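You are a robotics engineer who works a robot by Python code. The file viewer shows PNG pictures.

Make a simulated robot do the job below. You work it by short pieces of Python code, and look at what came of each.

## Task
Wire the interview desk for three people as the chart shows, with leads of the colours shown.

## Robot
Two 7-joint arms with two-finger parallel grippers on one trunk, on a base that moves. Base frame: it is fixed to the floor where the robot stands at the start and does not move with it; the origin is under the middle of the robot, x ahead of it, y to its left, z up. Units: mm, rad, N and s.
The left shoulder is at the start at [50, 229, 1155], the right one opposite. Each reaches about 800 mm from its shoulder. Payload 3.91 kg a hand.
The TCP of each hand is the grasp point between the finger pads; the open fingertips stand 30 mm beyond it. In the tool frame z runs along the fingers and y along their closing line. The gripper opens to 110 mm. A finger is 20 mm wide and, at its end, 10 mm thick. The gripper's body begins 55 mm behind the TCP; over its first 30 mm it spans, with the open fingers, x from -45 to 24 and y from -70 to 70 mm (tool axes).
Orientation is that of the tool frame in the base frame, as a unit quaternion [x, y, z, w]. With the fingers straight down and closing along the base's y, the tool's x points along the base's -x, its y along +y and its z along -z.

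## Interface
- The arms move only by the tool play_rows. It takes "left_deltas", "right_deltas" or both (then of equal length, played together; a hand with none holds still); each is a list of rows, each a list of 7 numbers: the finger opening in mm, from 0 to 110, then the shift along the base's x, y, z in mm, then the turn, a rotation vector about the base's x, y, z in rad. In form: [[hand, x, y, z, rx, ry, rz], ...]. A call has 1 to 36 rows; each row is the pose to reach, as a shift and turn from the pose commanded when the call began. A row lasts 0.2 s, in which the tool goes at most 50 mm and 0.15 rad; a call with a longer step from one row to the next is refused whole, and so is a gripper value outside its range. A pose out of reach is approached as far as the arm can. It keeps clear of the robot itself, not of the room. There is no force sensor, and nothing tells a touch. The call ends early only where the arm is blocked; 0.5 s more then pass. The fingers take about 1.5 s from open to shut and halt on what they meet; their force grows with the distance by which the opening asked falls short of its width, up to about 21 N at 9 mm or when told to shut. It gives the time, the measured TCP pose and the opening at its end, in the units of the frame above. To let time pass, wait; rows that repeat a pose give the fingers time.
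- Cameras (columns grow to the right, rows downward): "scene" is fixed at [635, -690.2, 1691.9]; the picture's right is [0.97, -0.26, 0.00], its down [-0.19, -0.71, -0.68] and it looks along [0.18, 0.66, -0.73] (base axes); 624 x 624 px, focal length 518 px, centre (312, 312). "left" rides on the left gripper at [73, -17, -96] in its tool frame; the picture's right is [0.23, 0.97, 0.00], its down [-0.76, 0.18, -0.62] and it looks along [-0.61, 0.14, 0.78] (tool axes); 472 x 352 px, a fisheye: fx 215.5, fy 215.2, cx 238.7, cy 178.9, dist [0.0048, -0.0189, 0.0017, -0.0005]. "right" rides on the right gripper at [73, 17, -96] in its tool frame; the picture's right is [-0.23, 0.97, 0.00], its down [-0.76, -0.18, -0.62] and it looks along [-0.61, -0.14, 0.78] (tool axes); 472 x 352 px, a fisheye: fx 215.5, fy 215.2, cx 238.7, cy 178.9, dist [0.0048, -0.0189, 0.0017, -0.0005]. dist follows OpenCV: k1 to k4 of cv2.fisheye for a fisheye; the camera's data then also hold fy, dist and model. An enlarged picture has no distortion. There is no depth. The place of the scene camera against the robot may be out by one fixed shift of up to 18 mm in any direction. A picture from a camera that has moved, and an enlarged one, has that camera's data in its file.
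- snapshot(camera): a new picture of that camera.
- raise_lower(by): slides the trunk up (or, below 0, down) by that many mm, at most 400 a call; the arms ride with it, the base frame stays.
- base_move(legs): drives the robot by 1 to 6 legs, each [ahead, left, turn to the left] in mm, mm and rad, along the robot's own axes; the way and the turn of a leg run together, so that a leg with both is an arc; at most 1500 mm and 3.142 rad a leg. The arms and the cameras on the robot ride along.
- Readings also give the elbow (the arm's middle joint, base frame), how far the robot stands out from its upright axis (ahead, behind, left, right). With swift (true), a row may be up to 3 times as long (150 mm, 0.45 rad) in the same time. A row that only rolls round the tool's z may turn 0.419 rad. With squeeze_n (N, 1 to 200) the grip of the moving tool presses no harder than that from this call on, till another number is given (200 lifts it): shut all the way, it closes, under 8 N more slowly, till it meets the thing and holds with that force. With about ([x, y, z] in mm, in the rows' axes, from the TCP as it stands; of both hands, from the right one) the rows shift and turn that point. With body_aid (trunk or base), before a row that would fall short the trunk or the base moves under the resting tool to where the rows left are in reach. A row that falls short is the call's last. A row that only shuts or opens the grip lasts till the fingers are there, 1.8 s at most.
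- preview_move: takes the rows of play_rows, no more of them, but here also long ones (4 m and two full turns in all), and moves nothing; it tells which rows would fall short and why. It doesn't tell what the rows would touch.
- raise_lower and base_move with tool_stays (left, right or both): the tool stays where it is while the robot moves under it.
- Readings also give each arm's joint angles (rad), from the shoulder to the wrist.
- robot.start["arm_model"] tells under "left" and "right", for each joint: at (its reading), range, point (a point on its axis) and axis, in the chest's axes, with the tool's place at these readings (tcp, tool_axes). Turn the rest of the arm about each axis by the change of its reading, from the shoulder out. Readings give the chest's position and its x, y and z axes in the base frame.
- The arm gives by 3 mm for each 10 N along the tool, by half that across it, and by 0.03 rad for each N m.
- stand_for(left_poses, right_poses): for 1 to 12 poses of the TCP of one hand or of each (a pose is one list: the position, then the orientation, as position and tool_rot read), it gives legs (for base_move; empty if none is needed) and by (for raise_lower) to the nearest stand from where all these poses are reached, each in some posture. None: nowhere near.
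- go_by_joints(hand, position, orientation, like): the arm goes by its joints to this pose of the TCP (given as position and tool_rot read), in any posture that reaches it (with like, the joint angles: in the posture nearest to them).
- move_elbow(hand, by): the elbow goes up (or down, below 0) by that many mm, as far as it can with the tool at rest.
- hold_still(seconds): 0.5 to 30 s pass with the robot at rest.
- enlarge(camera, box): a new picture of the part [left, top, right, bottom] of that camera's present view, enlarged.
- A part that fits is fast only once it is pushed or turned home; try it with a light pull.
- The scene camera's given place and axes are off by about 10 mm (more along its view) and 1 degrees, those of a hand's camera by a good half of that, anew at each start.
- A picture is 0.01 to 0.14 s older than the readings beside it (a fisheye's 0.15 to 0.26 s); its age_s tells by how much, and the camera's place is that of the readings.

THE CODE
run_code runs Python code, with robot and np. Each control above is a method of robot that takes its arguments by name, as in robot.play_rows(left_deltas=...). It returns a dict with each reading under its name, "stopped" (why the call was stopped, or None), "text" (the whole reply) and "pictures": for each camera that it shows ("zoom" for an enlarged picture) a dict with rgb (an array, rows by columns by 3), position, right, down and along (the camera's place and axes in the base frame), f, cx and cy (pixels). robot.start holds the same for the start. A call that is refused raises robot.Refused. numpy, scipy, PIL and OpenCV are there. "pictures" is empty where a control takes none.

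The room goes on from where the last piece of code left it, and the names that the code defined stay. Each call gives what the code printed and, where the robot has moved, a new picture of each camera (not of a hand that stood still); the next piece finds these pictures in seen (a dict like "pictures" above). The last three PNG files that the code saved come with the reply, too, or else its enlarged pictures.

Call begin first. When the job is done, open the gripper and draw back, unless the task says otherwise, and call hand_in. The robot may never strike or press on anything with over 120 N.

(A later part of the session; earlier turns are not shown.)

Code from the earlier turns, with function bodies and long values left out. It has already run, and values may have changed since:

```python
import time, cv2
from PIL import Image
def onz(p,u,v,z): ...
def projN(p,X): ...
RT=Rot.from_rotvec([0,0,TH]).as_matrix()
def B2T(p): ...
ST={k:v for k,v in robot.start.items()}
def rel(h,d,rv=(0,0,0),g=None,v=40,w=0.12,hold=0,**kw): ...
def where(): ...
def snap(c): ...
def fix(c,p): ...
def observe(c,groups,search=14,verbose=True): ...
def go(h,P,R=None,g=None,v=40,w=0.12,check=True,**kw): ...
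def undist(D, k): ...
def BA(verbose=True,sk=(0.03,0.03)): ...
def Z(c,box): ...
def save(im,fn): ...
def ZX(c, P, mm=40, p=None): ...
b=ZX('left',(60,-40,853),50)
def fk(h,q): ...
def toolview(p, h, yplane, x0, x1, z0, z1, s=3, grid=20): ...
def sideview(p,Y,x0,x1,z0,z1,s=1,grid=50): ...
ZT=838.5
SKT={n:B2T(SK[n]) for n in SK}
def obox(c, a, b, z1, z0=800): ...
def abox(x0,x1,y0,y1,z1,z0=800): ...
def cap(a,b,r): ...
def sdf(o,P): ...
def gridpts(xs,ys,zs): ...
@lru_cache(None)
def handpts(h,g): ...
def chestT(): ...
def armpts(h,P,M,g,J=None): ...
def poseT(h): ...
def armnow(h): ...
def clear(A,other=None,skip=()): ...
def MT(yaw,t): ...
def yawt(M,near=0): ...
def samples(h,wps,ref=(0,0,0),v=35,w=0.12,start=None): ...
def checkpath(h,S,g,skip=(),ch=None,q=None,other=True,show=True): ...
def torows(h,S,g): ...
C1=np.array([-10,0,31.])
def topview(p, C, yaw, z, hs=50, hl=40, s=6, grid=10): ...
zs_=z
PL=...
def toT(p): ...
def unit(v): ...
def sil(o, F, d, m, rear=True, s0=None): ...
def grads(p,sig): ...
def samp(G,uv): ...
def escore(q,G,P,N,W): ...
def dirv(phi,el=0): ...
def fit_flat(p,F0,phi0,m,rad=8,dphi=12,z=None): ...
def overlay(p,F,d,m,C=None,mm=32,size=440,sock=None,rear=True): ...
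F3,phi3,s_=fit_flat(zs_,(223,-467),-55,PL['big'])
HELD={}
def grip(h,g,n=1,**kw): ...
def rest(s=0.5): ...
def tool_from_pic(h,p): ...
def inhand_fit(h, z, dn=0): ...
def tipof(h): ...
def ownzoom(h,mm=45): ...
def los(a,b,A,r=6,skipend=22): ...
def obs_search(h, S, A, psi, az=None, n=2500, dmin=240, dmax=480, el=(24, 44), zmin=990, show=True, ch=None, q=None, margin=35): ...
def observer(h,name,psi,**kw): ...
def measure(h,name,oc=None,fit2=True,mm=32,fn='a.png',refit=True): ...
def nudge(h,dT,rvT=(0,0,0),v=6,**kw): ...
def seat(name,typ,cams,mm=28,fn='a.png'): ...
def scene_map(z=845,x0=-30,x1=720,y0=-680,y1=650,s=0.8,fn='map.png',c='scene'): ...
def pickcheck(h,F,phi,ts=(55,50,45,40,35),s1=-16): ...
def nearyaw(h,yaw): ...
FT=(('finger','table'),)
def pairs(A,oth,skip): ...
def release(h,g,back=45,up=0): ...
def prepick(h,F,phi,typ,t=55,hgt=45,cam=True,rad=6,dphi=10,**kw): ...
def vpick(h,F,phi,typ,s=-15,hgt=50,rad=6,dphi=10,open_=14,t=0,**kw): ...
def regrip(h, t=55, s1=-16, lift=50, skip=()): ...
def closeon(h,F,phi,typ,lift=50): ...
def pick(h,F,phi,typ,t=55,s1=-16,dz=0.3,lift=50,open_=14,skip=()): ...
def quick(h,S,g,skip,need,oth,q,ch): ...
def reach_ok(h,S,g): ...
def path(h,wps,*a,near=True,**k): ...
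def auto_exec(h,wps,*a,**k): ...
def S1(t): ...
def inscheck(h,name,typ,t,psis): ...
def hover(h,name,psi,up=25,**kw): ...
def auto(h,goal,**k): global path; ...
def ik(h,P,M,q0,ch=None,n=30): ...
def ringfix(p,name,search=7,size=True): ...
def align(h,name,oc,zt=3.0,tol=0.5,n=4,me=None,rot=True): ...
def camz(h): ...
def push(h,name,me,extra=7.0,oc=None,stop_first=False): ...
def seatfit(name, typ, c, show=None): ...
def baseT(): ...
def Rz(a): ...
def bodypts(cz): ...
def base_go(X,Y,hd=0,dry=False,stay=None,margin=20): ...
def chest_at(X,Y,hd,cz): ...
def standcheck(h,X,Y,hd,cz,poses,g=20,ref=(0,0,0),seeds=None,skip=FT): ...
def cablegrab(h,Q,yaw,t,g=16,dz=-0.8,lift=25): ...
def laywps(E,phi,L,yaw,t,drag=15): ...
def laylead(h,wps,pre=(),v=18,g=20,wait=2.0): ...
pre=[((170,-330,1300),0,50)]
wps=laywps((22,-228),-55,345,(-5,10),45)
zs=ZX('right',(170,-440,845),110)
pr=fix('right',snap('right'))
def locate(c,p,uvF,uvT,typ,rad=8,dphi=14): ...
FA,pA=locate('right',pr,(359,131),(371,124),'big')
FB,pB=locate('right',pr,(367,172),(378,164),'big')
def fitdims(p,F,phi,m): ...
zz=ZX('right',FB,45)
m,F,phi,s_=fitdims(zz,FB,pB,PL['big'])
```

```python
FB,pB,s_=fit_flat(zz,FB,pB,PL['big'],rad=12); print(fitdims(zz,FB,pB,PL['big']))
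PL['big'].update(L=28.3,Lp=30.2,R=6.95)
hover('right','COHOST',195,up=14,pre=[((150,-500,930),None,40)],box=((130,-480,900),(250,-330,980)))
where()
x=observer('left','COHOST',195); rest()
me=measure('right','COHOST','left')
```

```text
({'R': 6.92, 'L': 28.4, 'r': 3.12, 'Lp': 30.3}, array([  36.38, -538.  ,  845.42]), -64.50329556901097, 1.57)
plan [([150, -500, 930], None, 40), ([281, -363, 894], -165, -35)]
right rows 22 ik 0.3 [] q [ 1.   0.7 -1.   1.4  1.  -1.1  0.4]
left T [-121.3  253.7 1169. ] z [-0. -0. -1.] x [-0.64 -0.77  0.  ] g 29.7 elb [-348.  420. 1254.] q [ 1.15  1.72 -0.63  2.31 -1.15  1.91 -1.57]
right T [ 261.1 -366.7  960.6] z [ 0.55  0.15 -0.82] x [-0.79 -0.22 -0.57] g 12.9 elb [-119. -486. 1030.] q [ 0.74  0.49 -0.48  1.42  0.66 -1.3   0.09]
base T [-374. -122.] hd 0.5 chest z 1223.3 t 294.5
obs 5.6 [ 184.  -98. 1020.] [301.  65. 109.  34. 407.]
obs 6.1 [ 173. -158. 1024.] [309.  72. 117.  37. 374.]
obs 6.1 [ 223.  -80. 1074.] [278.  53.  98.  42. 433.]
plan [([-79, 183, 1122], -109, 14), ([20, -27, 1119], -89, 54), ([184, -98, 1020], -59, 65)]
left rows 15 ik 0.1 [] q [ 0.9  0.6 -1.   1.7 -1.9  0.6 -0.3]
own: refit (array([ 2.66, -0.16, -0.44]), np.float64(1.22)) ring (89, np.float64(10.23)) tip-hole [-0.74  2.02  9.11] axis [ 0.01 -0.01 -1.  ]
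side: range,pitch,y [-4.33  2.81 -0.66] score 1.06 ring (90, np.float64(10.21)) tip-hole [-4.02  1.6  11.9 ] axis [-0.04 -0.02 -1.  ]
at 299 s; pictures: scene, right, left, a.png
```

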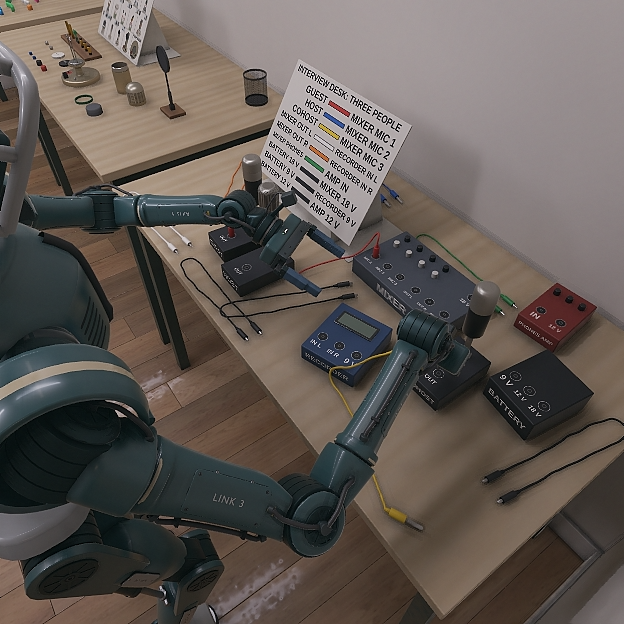

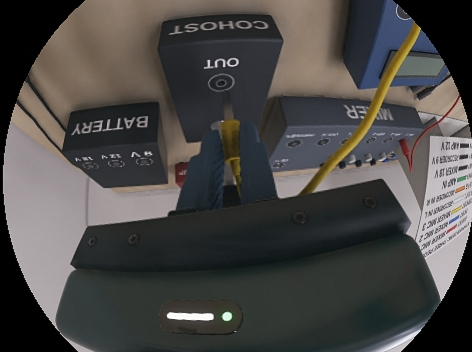

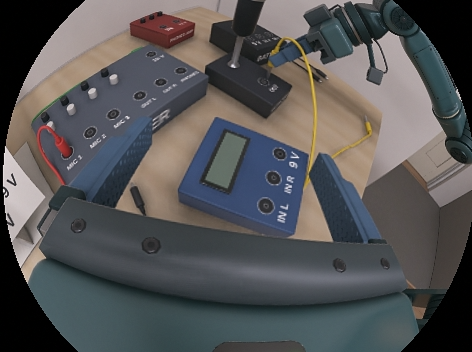

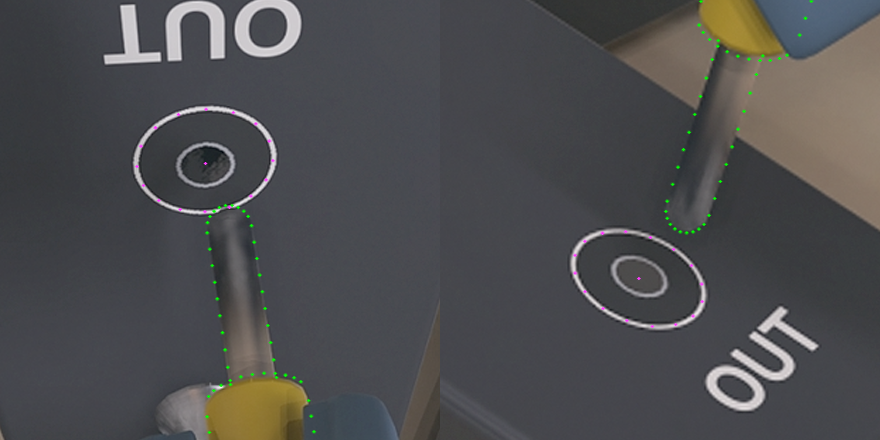

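```python
_measure=measure
def measure(h,name,oc=None,fit2=True,**k):
    me=_measure(h,name,oc,fit2,**k)
    if oc and fit2 and me['ok']:
        HELD[h]['F']=me['M'].T@(me['F']-me['P']); HELD[h]['d']=me['M'].T@me['d']
    return me
me=align('right','COHOST','left',tol=0.6)
push('right','COHOST',me,oc='left',extra=8)
release('right',26,22); rest()
seat('COHOST','big',['right','left'],fn='c.png');
```

```text
own: refit (array([ 0.04, -0.04,  0.07]), np.float64(1.24)) ring (89, np.float64(10.21)) tip-hole [-0.88  1.99  9.26] axis [ 0.01 -0.01 -1.  ]
side: range,pitch,y [-4.13  2.8  -0.62] score 1.09 ring (90, np.float64(10.21)) tip-hole [-4.01  1.6  11.92] axis [-0.04 -0.02 -1.  ]
own: refit (array([-0.67, -0.15,  0.23]), np.float64(1.21)) ring (81, np.float64(10.22)) tip-hole [ 1.5  -0.08  2.49] axis [-0.02 -0.   -1.  ]
side: range,pitch,y [-0.29 -0.16  0.32] score 1.06 ring (81, np.float64(10.21)) tip-hole [ 1.27 -0.11  2.67] axis [-0.01 -0.   -1.  ]
own: refit (array([0.18, 0.01, 0.26]), np.float64(1.31)) ring (80, np.float64(10.35)) tip-hole [-0.84  0.32  3.04] axis [-0.02  0.01 -1.  ]
side: range,pitch,y [ 0.56 -0.02  0.05] score 1.06 ring (81, np.float64(10.21)) tip-hole [-0.4   0.38  2.69] axis [-0.02  0.01 -1.  ]
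own: refit None ring (81, np.float64(10.21)) tip-hole [ 0.12  0.17 -6.29] axis [-0.01  0.   -1.  ]
need 32.9 cmd/travel [(9.7, 9.2), (35.9, 30.0), (37.9, 32.9), (39.9, 33.6), (40.9, 33.7)]
at 312 s; pictures: scene, right, a.png, b.png, c.png
```

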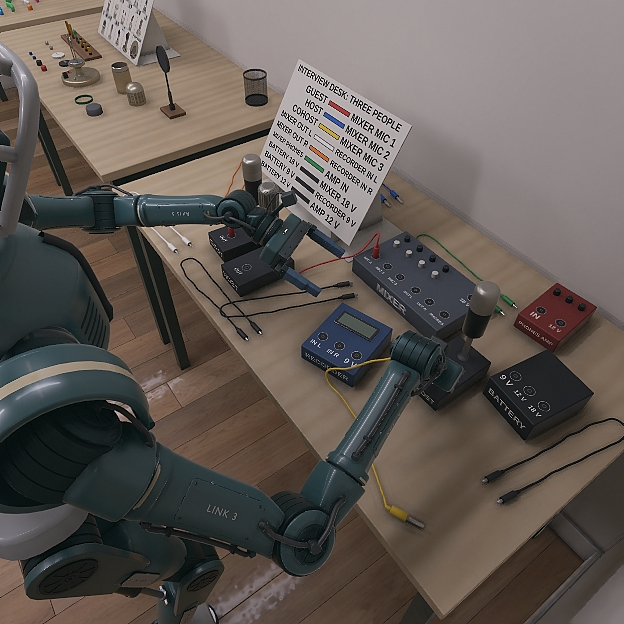

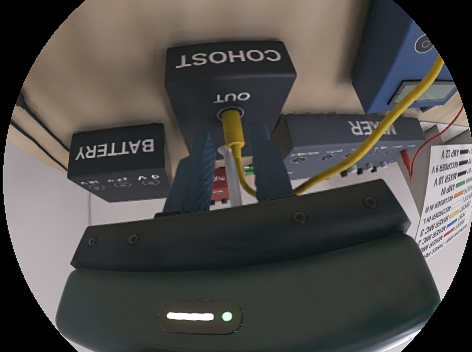

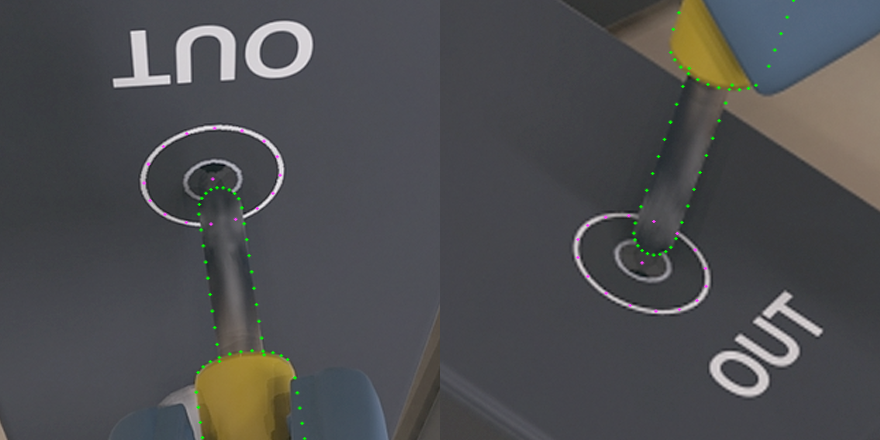

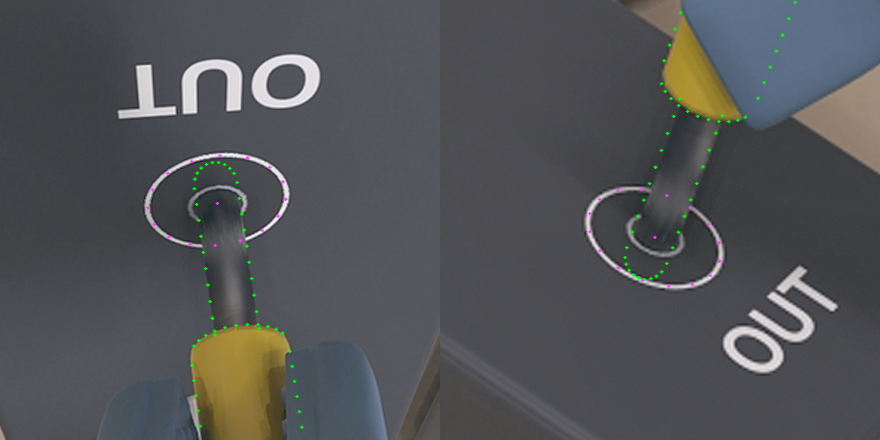

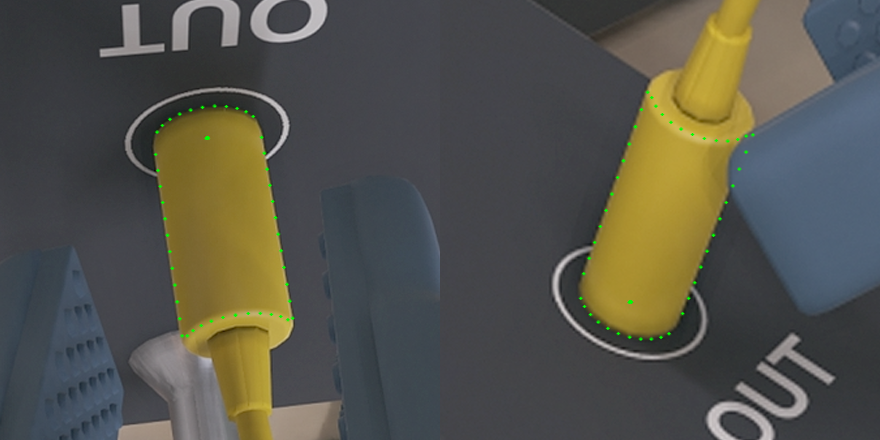

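```python
def backoff(h,d=55,up=25):
    P,M=poseT(h); path(h,[(P-M[:,2]*d+[0,0,up],None,None)],v=20,margin=0)
backoff('right')
auto('left',((40,120,1180),-60,40))
zs=ZX('scene',(45,-530,845),60); F,phi,s_=fit_flat(zs,(42,-530),-60,PL['big'],rad=22,dphi=25); print(F,phi,s_)
F,phi=prepick('right',F,phi,'big',box=((60,-540,950),(200,-380,1050)))
pick('right',F,phi,'big')
```

```text
right rows 4 ik 0.0 [] q [ 0.7  0.7 -0.5  1.7  0.8 -1.4  0.2]
plan [([40, 120, 1180], -60, 40)]
left rows 9 ik 0.1 [(37, 'body', 'hostmic', 1)] q [ 1.2  1.3 -0.7  2.1 -1.3  1.3 -0.2]
[  55.88 -526.99  845.45] -64.22409666430389 1.43
plan [([50, -514, 884], 296, 55)]
right rows 20 ik 0.1 [] q [ 1.3  1.  -1.9  2.   0.4 -1.8 -0.8]
plug [  54.7 -528.8  845.4] -64.3 1.51
55 [(22, 'body', 'table'), (56, 'wrist', 'table'), (125, 'cam', 'table')]
right rows 2 ik 0.0 [] q [ 0.9  1.  -1.6  2.   0.3 -1.8 -0.9]
right rows 4 ik 0.0 [(22, 'body', 'table', 3)] q [ 0.9  1.  -1.6  1.9  0.2 -1.8 -0.9]
  now [(23, 'body', 'table'), (58, 'wrist', 'table')]
fit [  54.8 -529.   845.4] -64.6 1.13
width 12.9 12.9 refit (array([-0.12, -0.01, -0.18]), np.float64(1.17)) F [ 6.5  0.3 43.7] d [ 0.57 -0.    0.82]
at 326 s; pictures: scene, right, left, a.png, b.png
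```

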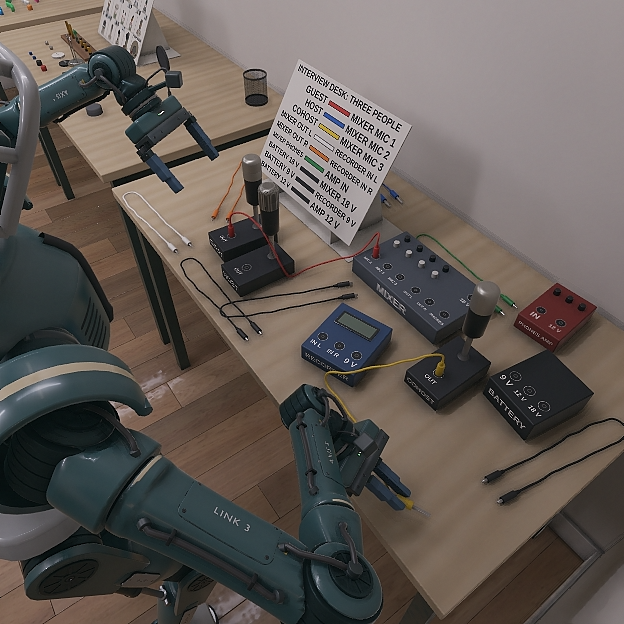

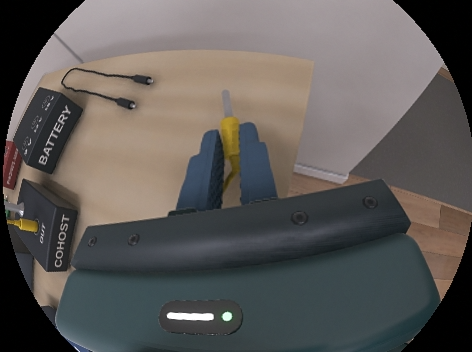

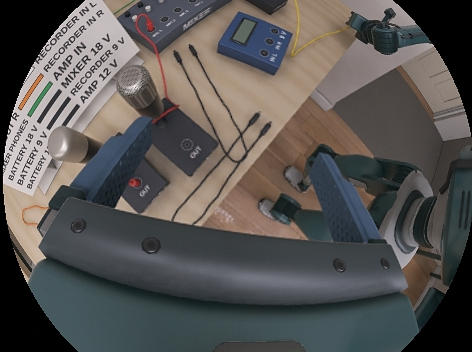

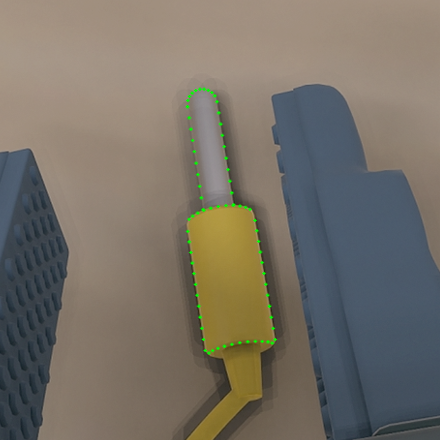

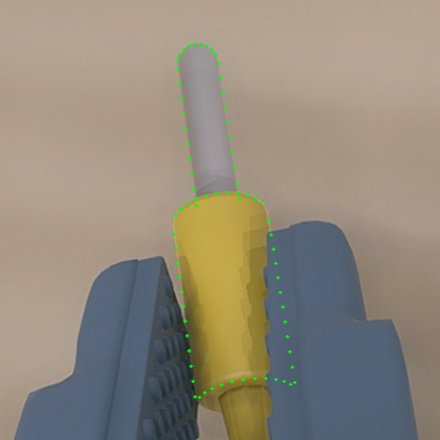

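```python
path('right',[((100,-450,1000),None,40)],ref=tipof('right'),v=25)
base_go(-300,-90,0,stay='right')
hover('right','MIC3',190,up=14,pre=[((190,-280,1130),-130,0),((290,-100,1170),-170,-30),((310,-90,980),-170,-35)])
where()
x=observer('left','MIC3',190); rest()
me=measure('right','MIC3','left')
```

```text
right rows 7 ik 0.3 [] q [ 1.6  0.8 -1.7  2.1  1.  -1.9 -0.8]
base way [(91, ('leftfinger', 'guestmic')), (91, ('leftfinger', 'hostmic')), (138, ('leftbody', 'guestmic'))]
base [-300.1  -87.     0.1]
plan [([190, -280, 1130], -130, 0), ([290, -100, 1170], -170, -30), ([310, -90, 980], -170, -35), ([393, -125, 902], -170, -35)]
right rows 35 ik 0.3 [] q [ 1.4  0.2 -1.6  1.   1.  -1.   0.8]
left T [ 118.8  153.1 1180.3] z [ 0.32 -0.56 -0.76] x [ 0.38 -0.66  0.65] g 110.1 elb [-146.  431. 1189.] q [ 1.07  1.27 -0.63  2.09 -1.29  1.36 -0.25]
right T [ 376.3 -129.9  971.9] z [ 0.57  0.1  -0.82] x [-0.81 -0.14 -0.58] g 12.9 elb [  64. -347. 1225.] q [ 1.6   0.16 -2.    1.04  1.3  -0.79  0.95]
base T [-300.  -87.] hd 0.1 chest z 1224.3 t 338.5
obs 5.7 [ 315.   44. 1086.] [ 85. -44. 107.  35. 358.]
obs 6.3 [ 310.   21. 1104.] [ 99. -50. 114.  38. 351.]
obs 6.5 [ 328.  135. 1153.] [ 95. -54. 104.  34. 458.]
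plan [([338, 110, 1104], 85, -38), ([315, 44, 1086], 85, -44)]
left rows 23 ik 0.1 [(32, 'finger', 'hostmic', 17), (35, 'finger', 'guestmic', 11)] q [ 1.5  0.5 -1.5  0.8 -0.9  1.4  1.8]
own: refit (array([ 0.14, -0.02, -0.4 ]), np.float64(1.21)) ring (90, np.float64(10.31)) tip-hole [ 0.25 -0.56 12.75] axis [ 0.   -0.01 -1.  ]
side: range,pitch,y [-0.64  0.85 -0.04] score 0.83 ring (90, np.float64(10.32)) tip-hole [-0.24 -0.58 13.16] axis [-0.01 -0.01 -1.  ]
at 345 s; pictures: scene, right, left, a.png
```

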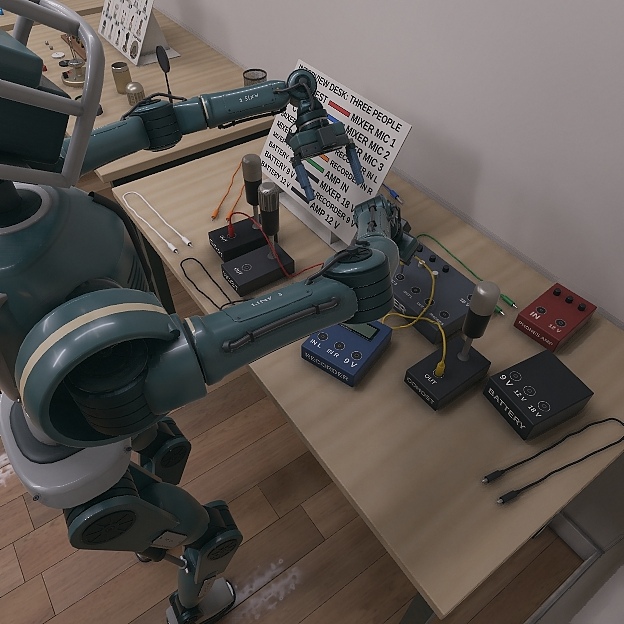

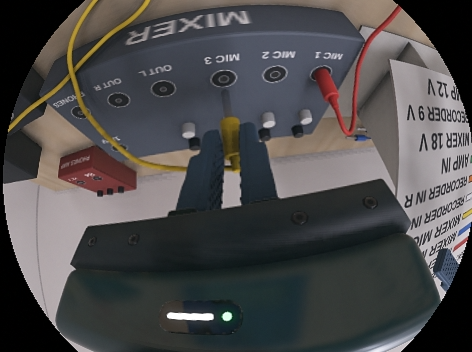

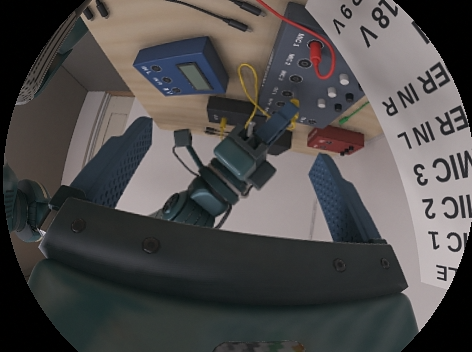

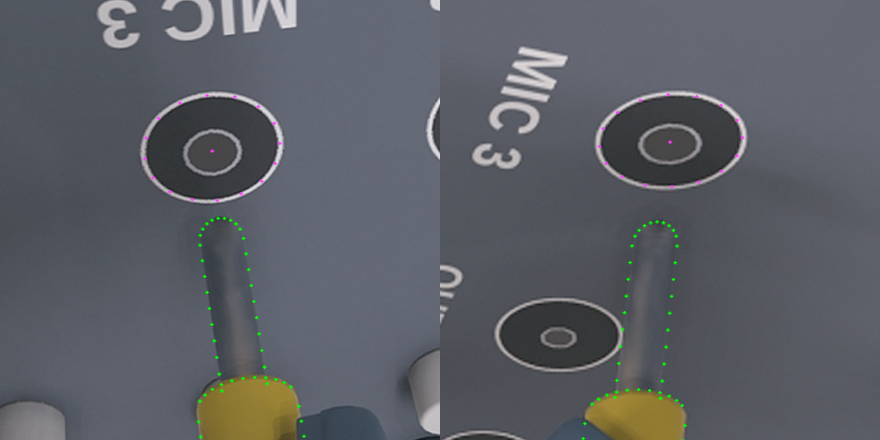

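```python
def insert(h,name,oc,me=None,extra=9,tol=0.6,g=None,cams=None):
    typ=HELD[h]['typ']
    me=align(h,name,oc,me=me,tol=tol); a=me['im']
    push(h,name,me,oc=oc,extra=extra)
    release(h,g or 2*PL[typ]['R']+11,22); rest()
    im=seat(name,typ,cams or [h,oc],fn=None)
    save(cv2.resize(np.hstack([a,np.array(Image.open('b.png'))]),None,fx=0.6,fy=0.6,interpolation=cv2.INTER_AREA),'a.png'); save(im,'b.png')
insert('right','MIC3','left',me)
backoff('right')
```

```text
own: refit (array([ 0.27, -0.1 ,  0.3 ]), np.float64(1.15)) ring (81, np.float64(10.26)) tip-hole [0.47 0.24 1.97] axis [-0.01  0.   -1.  ]
side: range,pitch,y [ 0.12 -0.15 -0.3 ] score 0.93 ring (80, np.float64(10.32)) tip-hole [0.57 0.25 1.89] axis [-0.01  0.   -1.  ]
own: refit (array([-0.01,  0.03,  0.04]), np.float64(1.24)) ring (81, np.float64(10.25)) tip-hole [-0.24 -0.4   3.1 ] axis [-0.01  0.01 -1.  ]
side: range,pitch,y [ 0.19 -0.09 -0.01] score 0.94 ring (81, np.float64(10.31)) tip-hole [-0.09 -0.39  2.98] axis [-0.    0.01 -1.  ]
own: refit None ring (80, np.float64(10.15)) tip-hole [-0.02  0.19 -6.74] axis [ 0.  0. -1.]
need 33.2 cmd/travel [(10.0, 9.7), (36.2, 30.1), (38.2, 32.1), (40.2, 33.3), (42.2, 34.1)]
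right rows 4 ik 0.2 [] q [ 1.6  0.3 -1.8  1.4  1.1 -1.   1.1]
at 359 s; pictures: scene, right, a.png, b.png
```

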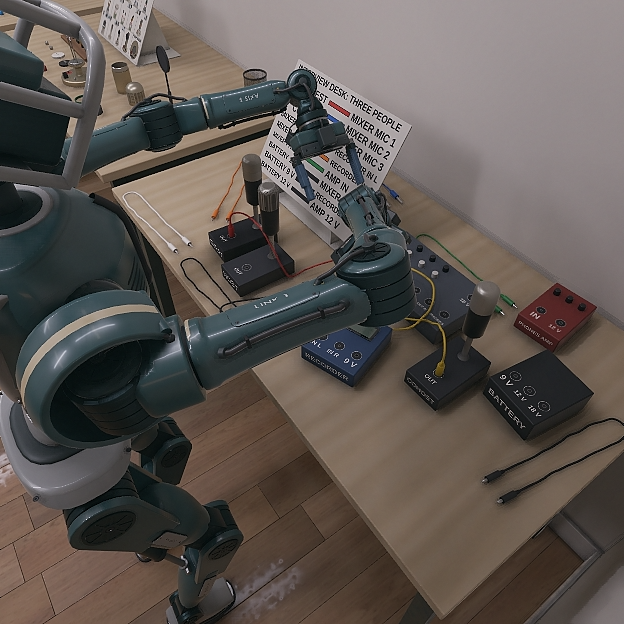

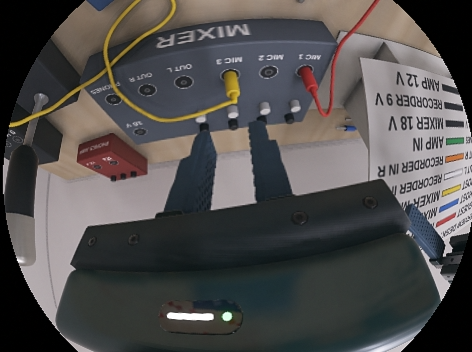

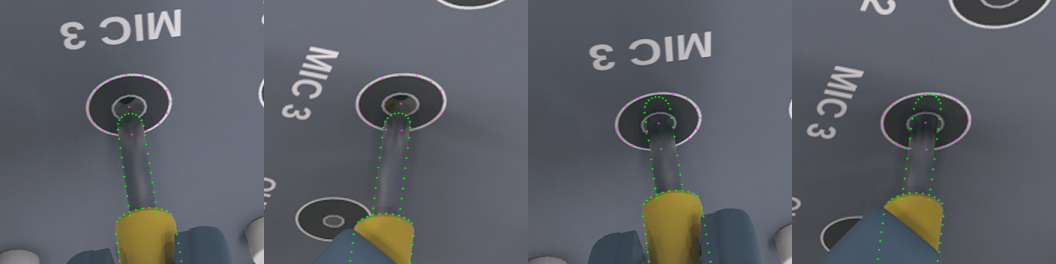

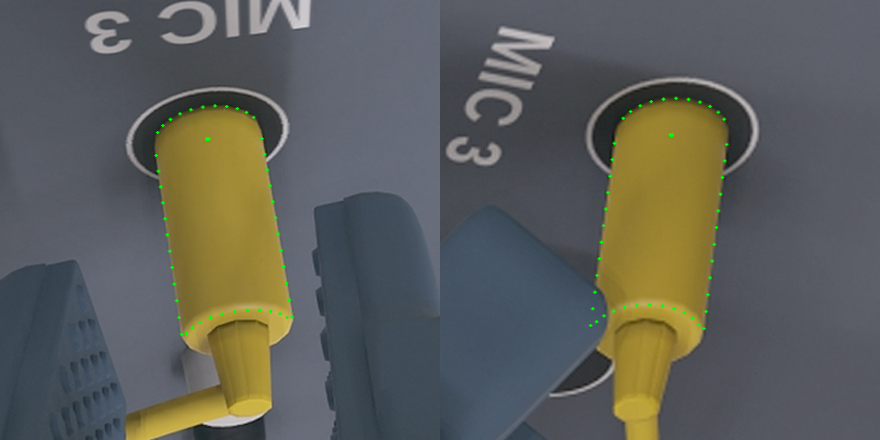

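```python
auto('left',((120,170,1200),-50,35),pre=[((300,60,1190),None,None)])
pickcheck('right',np.array([312,-47,844.5]),-18,(55,)); pickcheck('right',np.array([300,-85,844.5]),-18,(55,50,45))
auto('right',((280,-50,930),-18,55),g=34,ref=C1,pre=[((280,-140,1080),None,None)],post=[((295,-42,ZT),-18,55)],box=((150,-200,1000),(300,-50,1150)))
rest(); zr=ZX('right',(305,-60,845),60)
save(topview(zr,(305,-60),0,844.5,50,60,s=5),'a.png'); where()
```

```text
plan [([300, 60, 1190], None, None), ([120, 170, 1200], -50, 35)]
left rows 27 ik 0.1 [] q [ 1.9  1.4 -1.5  2.1 -1.3  1.3 -0.1]
55 [(12, 'body', 'hostbase'), (22, 'body', 'table'), (29, 'body', 'rec')]
55 [(5, 'body', 'rec'), (11, 'finger', 'rec'), (22, 'body', 'table')]
50 [(3, 'body', 'rec'), (10, 'finger', 'rec'), (29, 'body', 'table')]
45 [(0, 'body', 'rec'), (11, 'finger', 'rec'), (37, 'body', 'table')]
plan [([280, -140, 1080], None, None), ([280, -50, 930], 342, 55)]
right rows 30 ik 0.2 [(31, 'body', 'hostmic', 28), (33, 'wrist', 'hostmic', 26)] q [ 1.4 -0.1 -1.9  1.3  0.5 -1.5 -1.2]
left T [ 118.9  170.3 1201.7] z [ 0.38 -0.44 -0.82] x [ 0.53 -0.63  0.58] g 110.1 elb [-162.  440. 1256.] q [ 1.79  1.36 -1.37  2.1  -1.27  1.29 -0.08]
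right T [261.  -44.3 955.4] z [ 0.78 -0.25 -0.57] x [ 0.55 -0.18  0.82] g 34.0 elb [  56. -252. 1215.] q [ 1.55 -0.16 -2.12  1.3   0.75 -1.4  -1.04]
base T [-300.  -87.] hd 0.1 chest z 1231.9 t 372.9
at 373 s; pictures: scene, right, left, a.png
```

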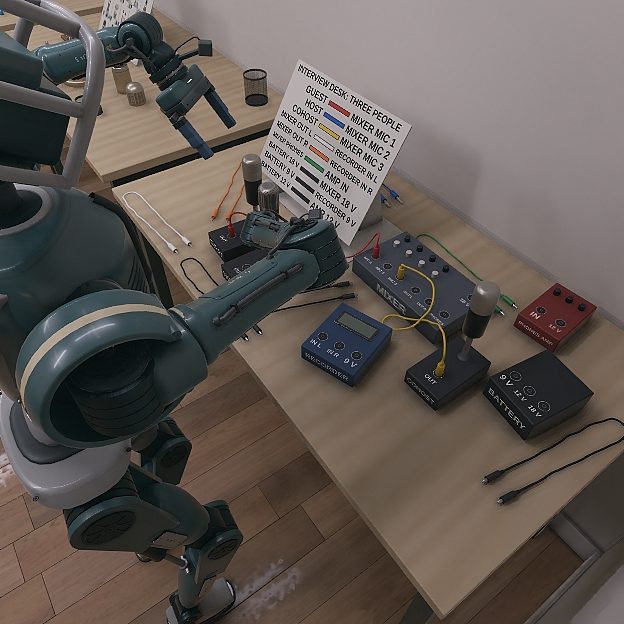

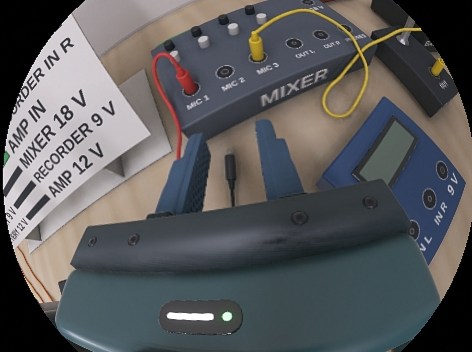

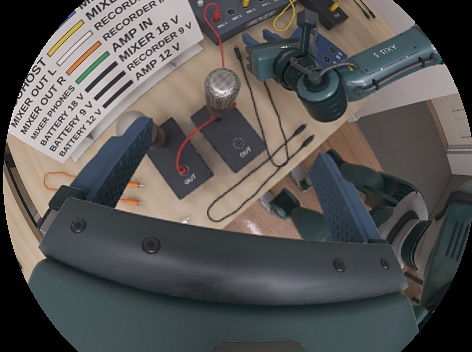

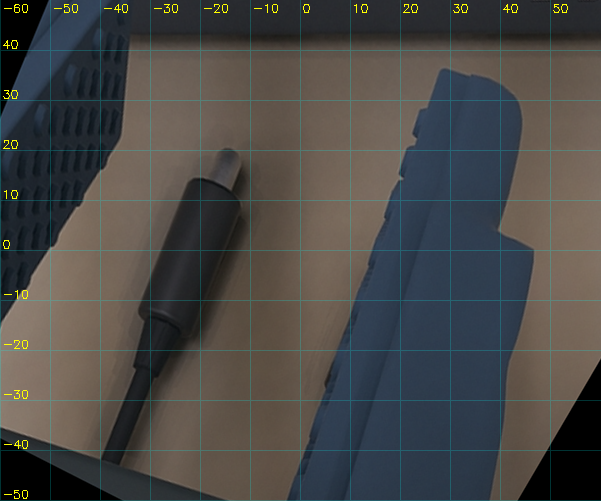

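```python
F,phi,s_=fit_flat(zr,(316,-42.5),-20,PL['dc'],rad=5); m,F,phi,s_=fitdims(zr,F,phi,PL['dc']); print(m,F,phi,s_)
save(overlay(zr,F,dirv(phi),m,mm=36),'a.png')
pickcheck('right',F,phi,(55,))
m2=fitdims(b,*fit_flat(fix('left',b) if False else b,(66,-50),-90,PL['dc'],rad=8)[:2],PL['dc']); print(m2)
```

```text
{'R': 5.92, 'L': 27.6, 'r': 2.55, 'Lp': 9.8} [315.92 -42.89 844.42] -21.74276841944696 1.25
55 [(10, 'body', 'hostbase'), (22, 'body', 'table'), (28, 'finger', 'mixer')]
({'R': 5.92, 'L': 27.8, 'r': 2.75, 'Lp': 9.6}, array([ 67.18, -48.79, 844.42]), -84.30028508757566, 1.03)
at 373 s; pictures: a.png
```

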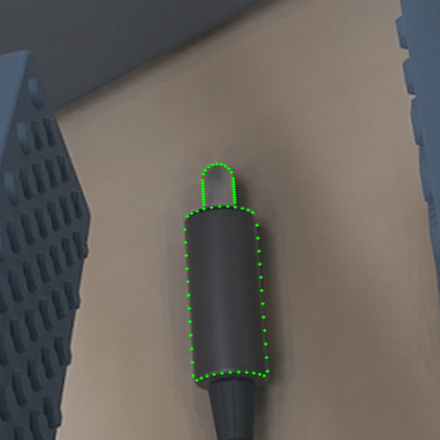

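```python
PL['dc'].update(R=5.95,L=27.9,r=2.7,Lp=9.8)
pick('right',F,phi+2,'dc')
inscheck('right','M18','dc',55,(160,170,180))
path('right',[((320,-75,1010),None,45)],ref=tipof('right'),v=25)
base_go(-250,-70,0,stay='right')
hover('right','M18',172,up=14,pre=[((360,-150,1050),-100,5),((450,-225,1010),-180,-35)])
where()
x=observer('left','M18',172); rest()
me=measure('right','M18','left',mm=26)
```

```text
right rows 4 ik 0.0 [(25, 'body', 'hostbase', 3), (28, 'body', 'hostmic', 1), (30, 'finger', 'mixer', 3), (34, 'body', 'hoststem', 3)] q [ 1.2 -0.2 -1.9  0.9  0.4 -1.4 -1.2]
right rows 5 ik 0.2 [(10, 'body', 'hostbase', 4), (22, 'body', 'table', 4), (27, 'finger', 'mixer', 0), (34, 'body', 'hoststem', 4)] q [ 1.1 -0.2 -1.8  0.8  0.2 -1.3 -1.3]
  now [(7, 'body', 'hostbase'), (22, 'body', 'table')]
fit [314.7 -43.9 844.4] -20.1 1.15
width 10.7 10.6 refit (array([-0.14,  0.04,  0.03]), np.float64(1.46)) F [ 4.3  0.8 42. ] d [ 0.56 -0.    0.83]
M18 160 [(44, 'body', 'comic'), (53, 'body', 'knobs'), (54, 'finger', 'table')]
M18 170 [(28, 'body', 'comic'), (46, 'body', 'costem'), (51, 'wrist', 'comic')]
M18 180 [(18, 'body', 'comic'), (29, 'wrist', 'comic'), (40, 'body', 'costem')]
right rows 6 ik 0.1 [(24, 'body', 'hostmic', 0), (38, 'body', 'hoststem', 0), (39, 'wrist', 'hostmic', 0)] q [ 1.5 -0.  -1.7  1.3  0.8 -1.5 -1.4]
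base way [(88, ('leftfinger', 'guestmic')), (111, ('leftfinger', 'hostmic')), (137, ('trunk', 'table'))]
base [-246.8  -71.6   -0.4]
plan [([360, -150, 1050], -100, 5), ([450, -225, 1010], -180, -35), ([478, -264, 902], -188, -34)]
right rows 33 ik 0.1 [(25, 'body', 'comic', 32), (30, 'finger', 'mixer', 32)] q [ 1.3  0.3 -1.4  0.9  0.9 -1.   0.9]
left T [ 168.4  185.8 1200.3] z [ 0.37 -0.44 -0.82] x [ 0.52 -0.63  0.58] g 110.1 elb [-113.  457. 1260.] q [ 1.78  1.36 -1.37  2.11 -1.28  1.28 -0.08]
right T [ 458.2 -261.5  950.1] z [ 0.56 -0.08 -0.82] x [-0.82  0.12 -0.57] g 10.5 elb [  82. -378. 1126.] q [ 1.17  0.3  -1.17  0.89  0.7  -1.07  0.77]
base T [-247.  -72.] hd -0.4 chest z 1237.0 t 390.7
obs 6.7 [ 397. -107. 1036.] [ 98. -25. 114.  35. 335.]
obs 7.1 [ 345.    0. 1133.] [ 75. -55. 108.  31. 457.]
obs 7.2 [ 381.  -97. 1143.] [ 82. -46. 109.  41. 393.]
plan [([397, -107, 1036], 98, -25)]
left rows 20 ik 0.2 [(37, 'finger', 'hostmic', 9)] q [ 1.5 -0.2 -1.6  0.3 -1.2  1.3  2.1]
own: refit (array([ 0.16, -0.33, -0.91]), np.float64(1.28)) ring (90, np.float64(10.36)) tip-hole [-0.79  1.46 13.39] axis [ 0.   -0.02 -1.  ]
side: range,pitch,y [ 0.14 -0.26  0.14] score 0.86 ring (90, np.float64(10.33)) tip-hole [-0.67  1.43 13.31] axis [ 0.01 -0.02 -1.  ]
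at 396 s; pictures: scene, right, left, b.png, a.png
```

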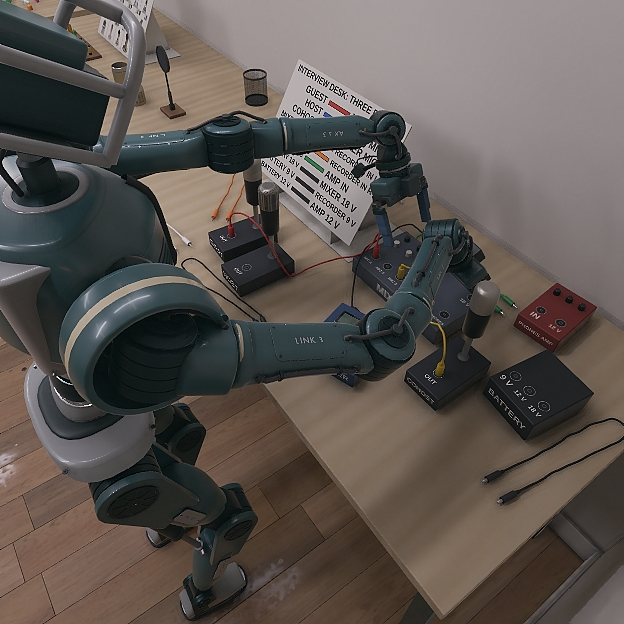

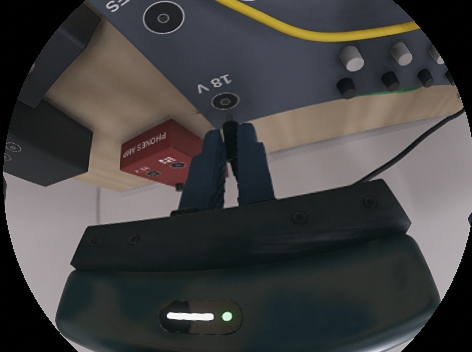

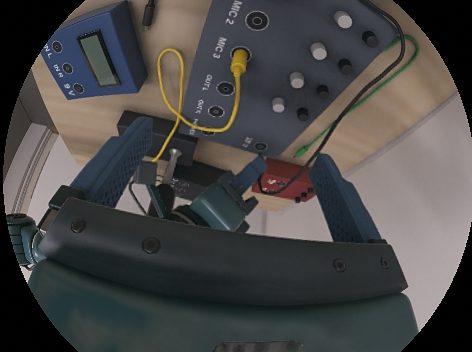

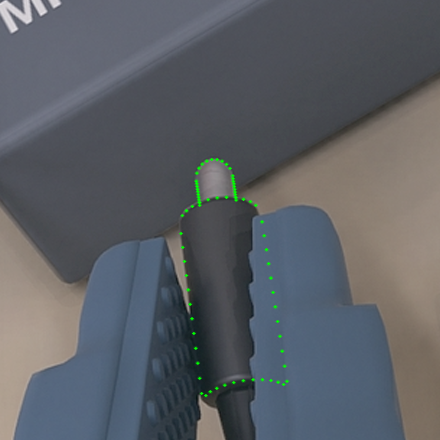

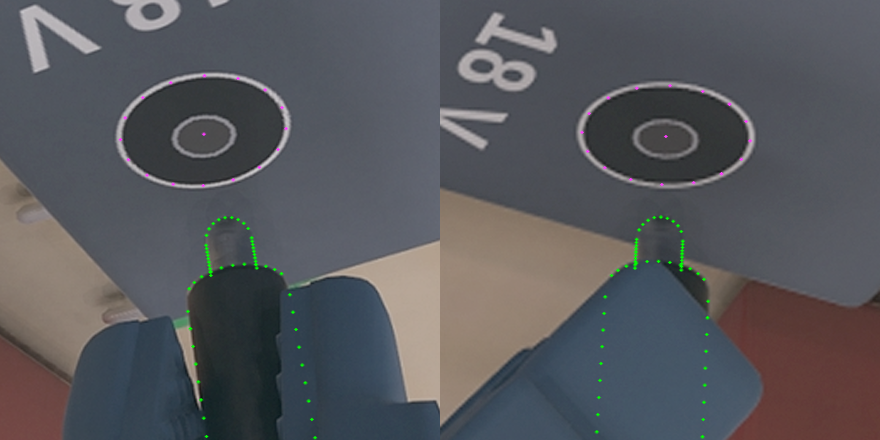

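```python
insert('right','M18','left',me,extra=8)
backoff('right',50,40)
```

```text
own: refit (array([ 4.  ,  0.13, -0.43]), np.float64(1.12)) ring (82, np.float64(10.35)) tip-hole [ 0.26 -0.65 -1.5 ] axis [-0.   -0.01 -1.  ]
side: range,pitch,y [-0.37 -0.73  0.44] score 0.9 ring (82, np.float64(10.32)) tip-hole [-0.03 -0.57 -1.28] axis [ 0.01 -0.02 -1.  ]
own: refit (array([-4.12, -0.12,  0.32]), np.float64(1.01)) ring (84, np.float64(10.18)) tip-hole [-0.14 -0.22  6.81] axis [ 0.    0.01 -1.  ]
side: range,pitch,y [ 0.51 -0.12  0.15] score 0.61 ring (85, np.float64(10.32)) tip-hole [ 0.26 -0.33  6.51] axis [ 0.  0. -1.]
own: refit (array([3.76, 0.11, 0.35]), np.float64(1.11)) ring (82, np.float64(10.22)) tip-hole [-0.65  0.76 -0.5 ] axis [ 0.    0.01 -1.  ]
side: range,pitch,y [-0.41 -0.84  0.34] score 0.97 ring (82, np.float64(10.32)) tip-hole [-0.97  0.84 -0.26] axis [ 0.02  0.01 -1.  ]
own: refit (array([-4.1 ,  0.04,  0.05]), np.float64(1.0)) ring (85, np.float64(10.25)) tip-hole [ 0.41 -0.62  6.84] axis [ 0.01  0.01 -1.  ]
side: range,pitch,y [ 0.27 -0.45  0.35] score 0.62 ring (86, np.float64(10.32)) tip-hole [ 0.62 -0.67  6.68] axis [ 0.01  0.01 -1.  ]
own: refit None ring (72, np.float64(10.34)) tip-hole [ 0.49 -0.24 -3.43] axis [ 0.02  0.01 -1.  ]
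need 16.5 cmd/travel [(12.6, 9.4), (19.5, 11.8), (21.5, 14.7), (23.5, 14.6), (24.5, 14.5)]
right rows 5 ik 0.0 [(21, 'body', 'comic', 0)] q [ 1.3  0.4 -1.1  1.2  0.8 -1.3  0.8]
  now [(22, 'body', 'comic'), (49, 'body', 'otherarm')]
at 413 s; pictures: scene, right, a.png, b.png
```

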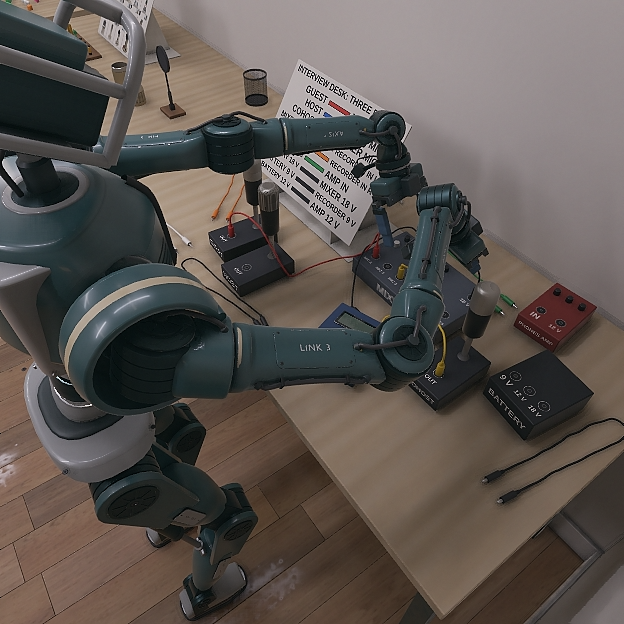

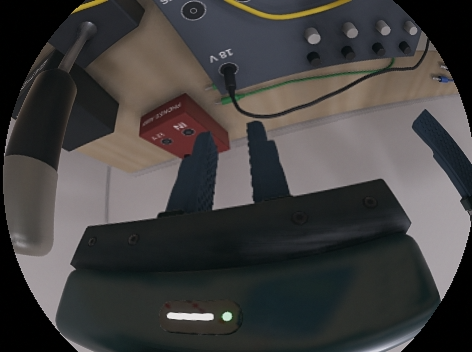

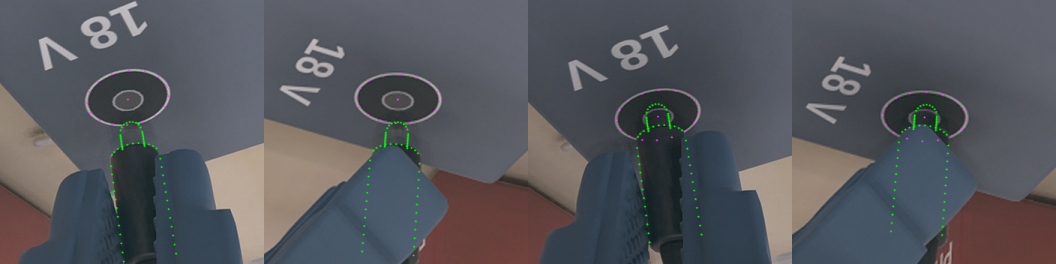

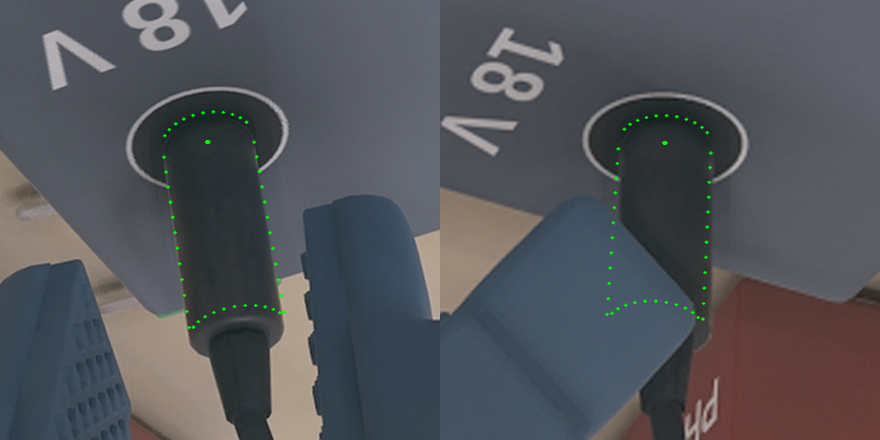

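```python
def seatview(name,typ,c,mm=24,gamma=0.45,size=520):
    S=SKT[name]; m=PL[typ]; z=ZX(c,S+[0,0,16],mm+8); z,f=ringfix(z,name,size=True,search=5); q=toT(z)
    C=S+[0,0,16]; cc=projN(q,C); px=q['f']/((C-q['position'])@q['along']); k=size/(2*mm*px)
    A=np.array([[k,0,size/2-k*cc[0]],[0,k,size/2-k*cc[1]]]); im=cv2.warpAffine(cv2.GaussianBlur(z['rgb'],(0,0),0.8),A,(size,size),flags=cv2.INTER_CUBIC).astype(float)
    lo,hi=np.percentile(im,0.5),np.percentile(im,97); im=(255*np.clip((im-lo*0.8)/(hi-lo*0.8),0,1)**gamma).astype(np.uint8)
    a=np.linspace(0,2*np.pi,25)[:-1]
    for hz in(0,m['L']):
        for u,v in projN(q,S+np.c_[m['R']*np.cos(a),m['R']*np.sin(a),0*a+hz])*k+A[:,2]: cv2.circle(im,(int(u*8),int(v*8)),7,(0,255,0),-1,cv2.LINE_AA,3)
    v=q['position']-S; print(c,'elev',round(np.degrees(np.arctan2(v[2],np.hypot(*v[:2])))),'ring',f and (f['n'],round(f['r'],2)))
    return im
save(np.hstack([seatview('M18','dc','left',gamma=.7),seatview('M18','dc','right',gamma=.7)]),'a.png')
```

```text
left elev 36 ring (72, np.float64(10.31))
right elev 48 ring (71, np.float64(10.32))
at 413 s; pictures: a.png
```

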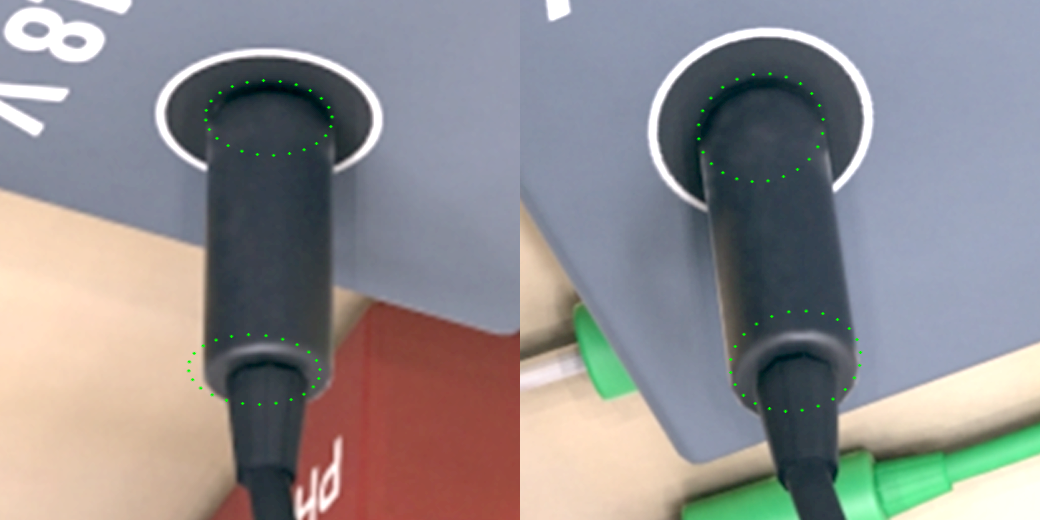

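```python
def regrab_seated(h,name,typ,psi,a=35,s1=-16,dz=0.5,g=None,**kw):
    # take a seated plug in the same grip as when inserting
    m=PL[typ]; t=90-a; M0=MT(0,t); Fh=M0.T@(np.array([-s1,0,m['R']-0.5])+M0@C1); S=SKT[name]; M=MT(psi,-a); g=g or 2*m['R']+12
    HELD[h]=dict(typ=typ,F=Fh,d=M0.T@np.array([1.,0,0]))
    auto(h,(S+[0,0,dz]-M[:,2]*30,psi,-a),ref=Fh,g=g,**kw); rest()
    z=ZX(h,S+[0,0,12],36); z,f=ringfix(z,name); P,Mm=tool_from_pic(h,z); e=S+[0,0,dz]-(P+Mm@Fh); print('ring',f and f['n'],'to go',e.round(1))
    rel(h,RT@e,v=8); grip(h,0,2); rest(); print('width',ST[h+'_grip_width'])
i0=seatview('M18','dc','left',gamma=.7,size=400)
regrab_seated('right','M18','dc',172,margin=15)
z0=camz('right'); i1=seatview('M18','dc','left',gamma=.7,size=400)
for i in range(5):
    nudge('right',(0,0,-2.5),v=2); print(round(z0-camz('right'),1),end=' ')
i2=seatview('M18','dc','left',gamma=.7,size=400)
nudge('right',(0,0,11),v=3); release('right',24,45); rest()
i3=seatview('M18','dc','left',gamma=.7,size=400)
save(np.hstack([i0,i1,i2,i3]),'a.png')
```

```text
left elev 36 ring (72, np.float64(10.31))
plan [([461, -261, 913], 172, -35)]
right rows 3 ik 0.0 [(22, 'body', 'comic', 0), (29, 'finger', 'mixer', 2)] q [ 1.1  0.4 -1.2  1.   0.7 -1.1  0.8]
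  now [(24, 'body', 'comic'), (30, 'finger', 'mixer')]
ring 71 to go [ 18.9  -3.1 -23.8]
width 10.6
left elev 36 ring (46, np.float64(10.33))
-0.2 0.3 0.4 0.5 0.5 left elev 36 ring (43, np.float64(10.25))
left elev 36 ring (72, np.float64(10.31))
at 426 s; pictures: scene, right, a.png
```

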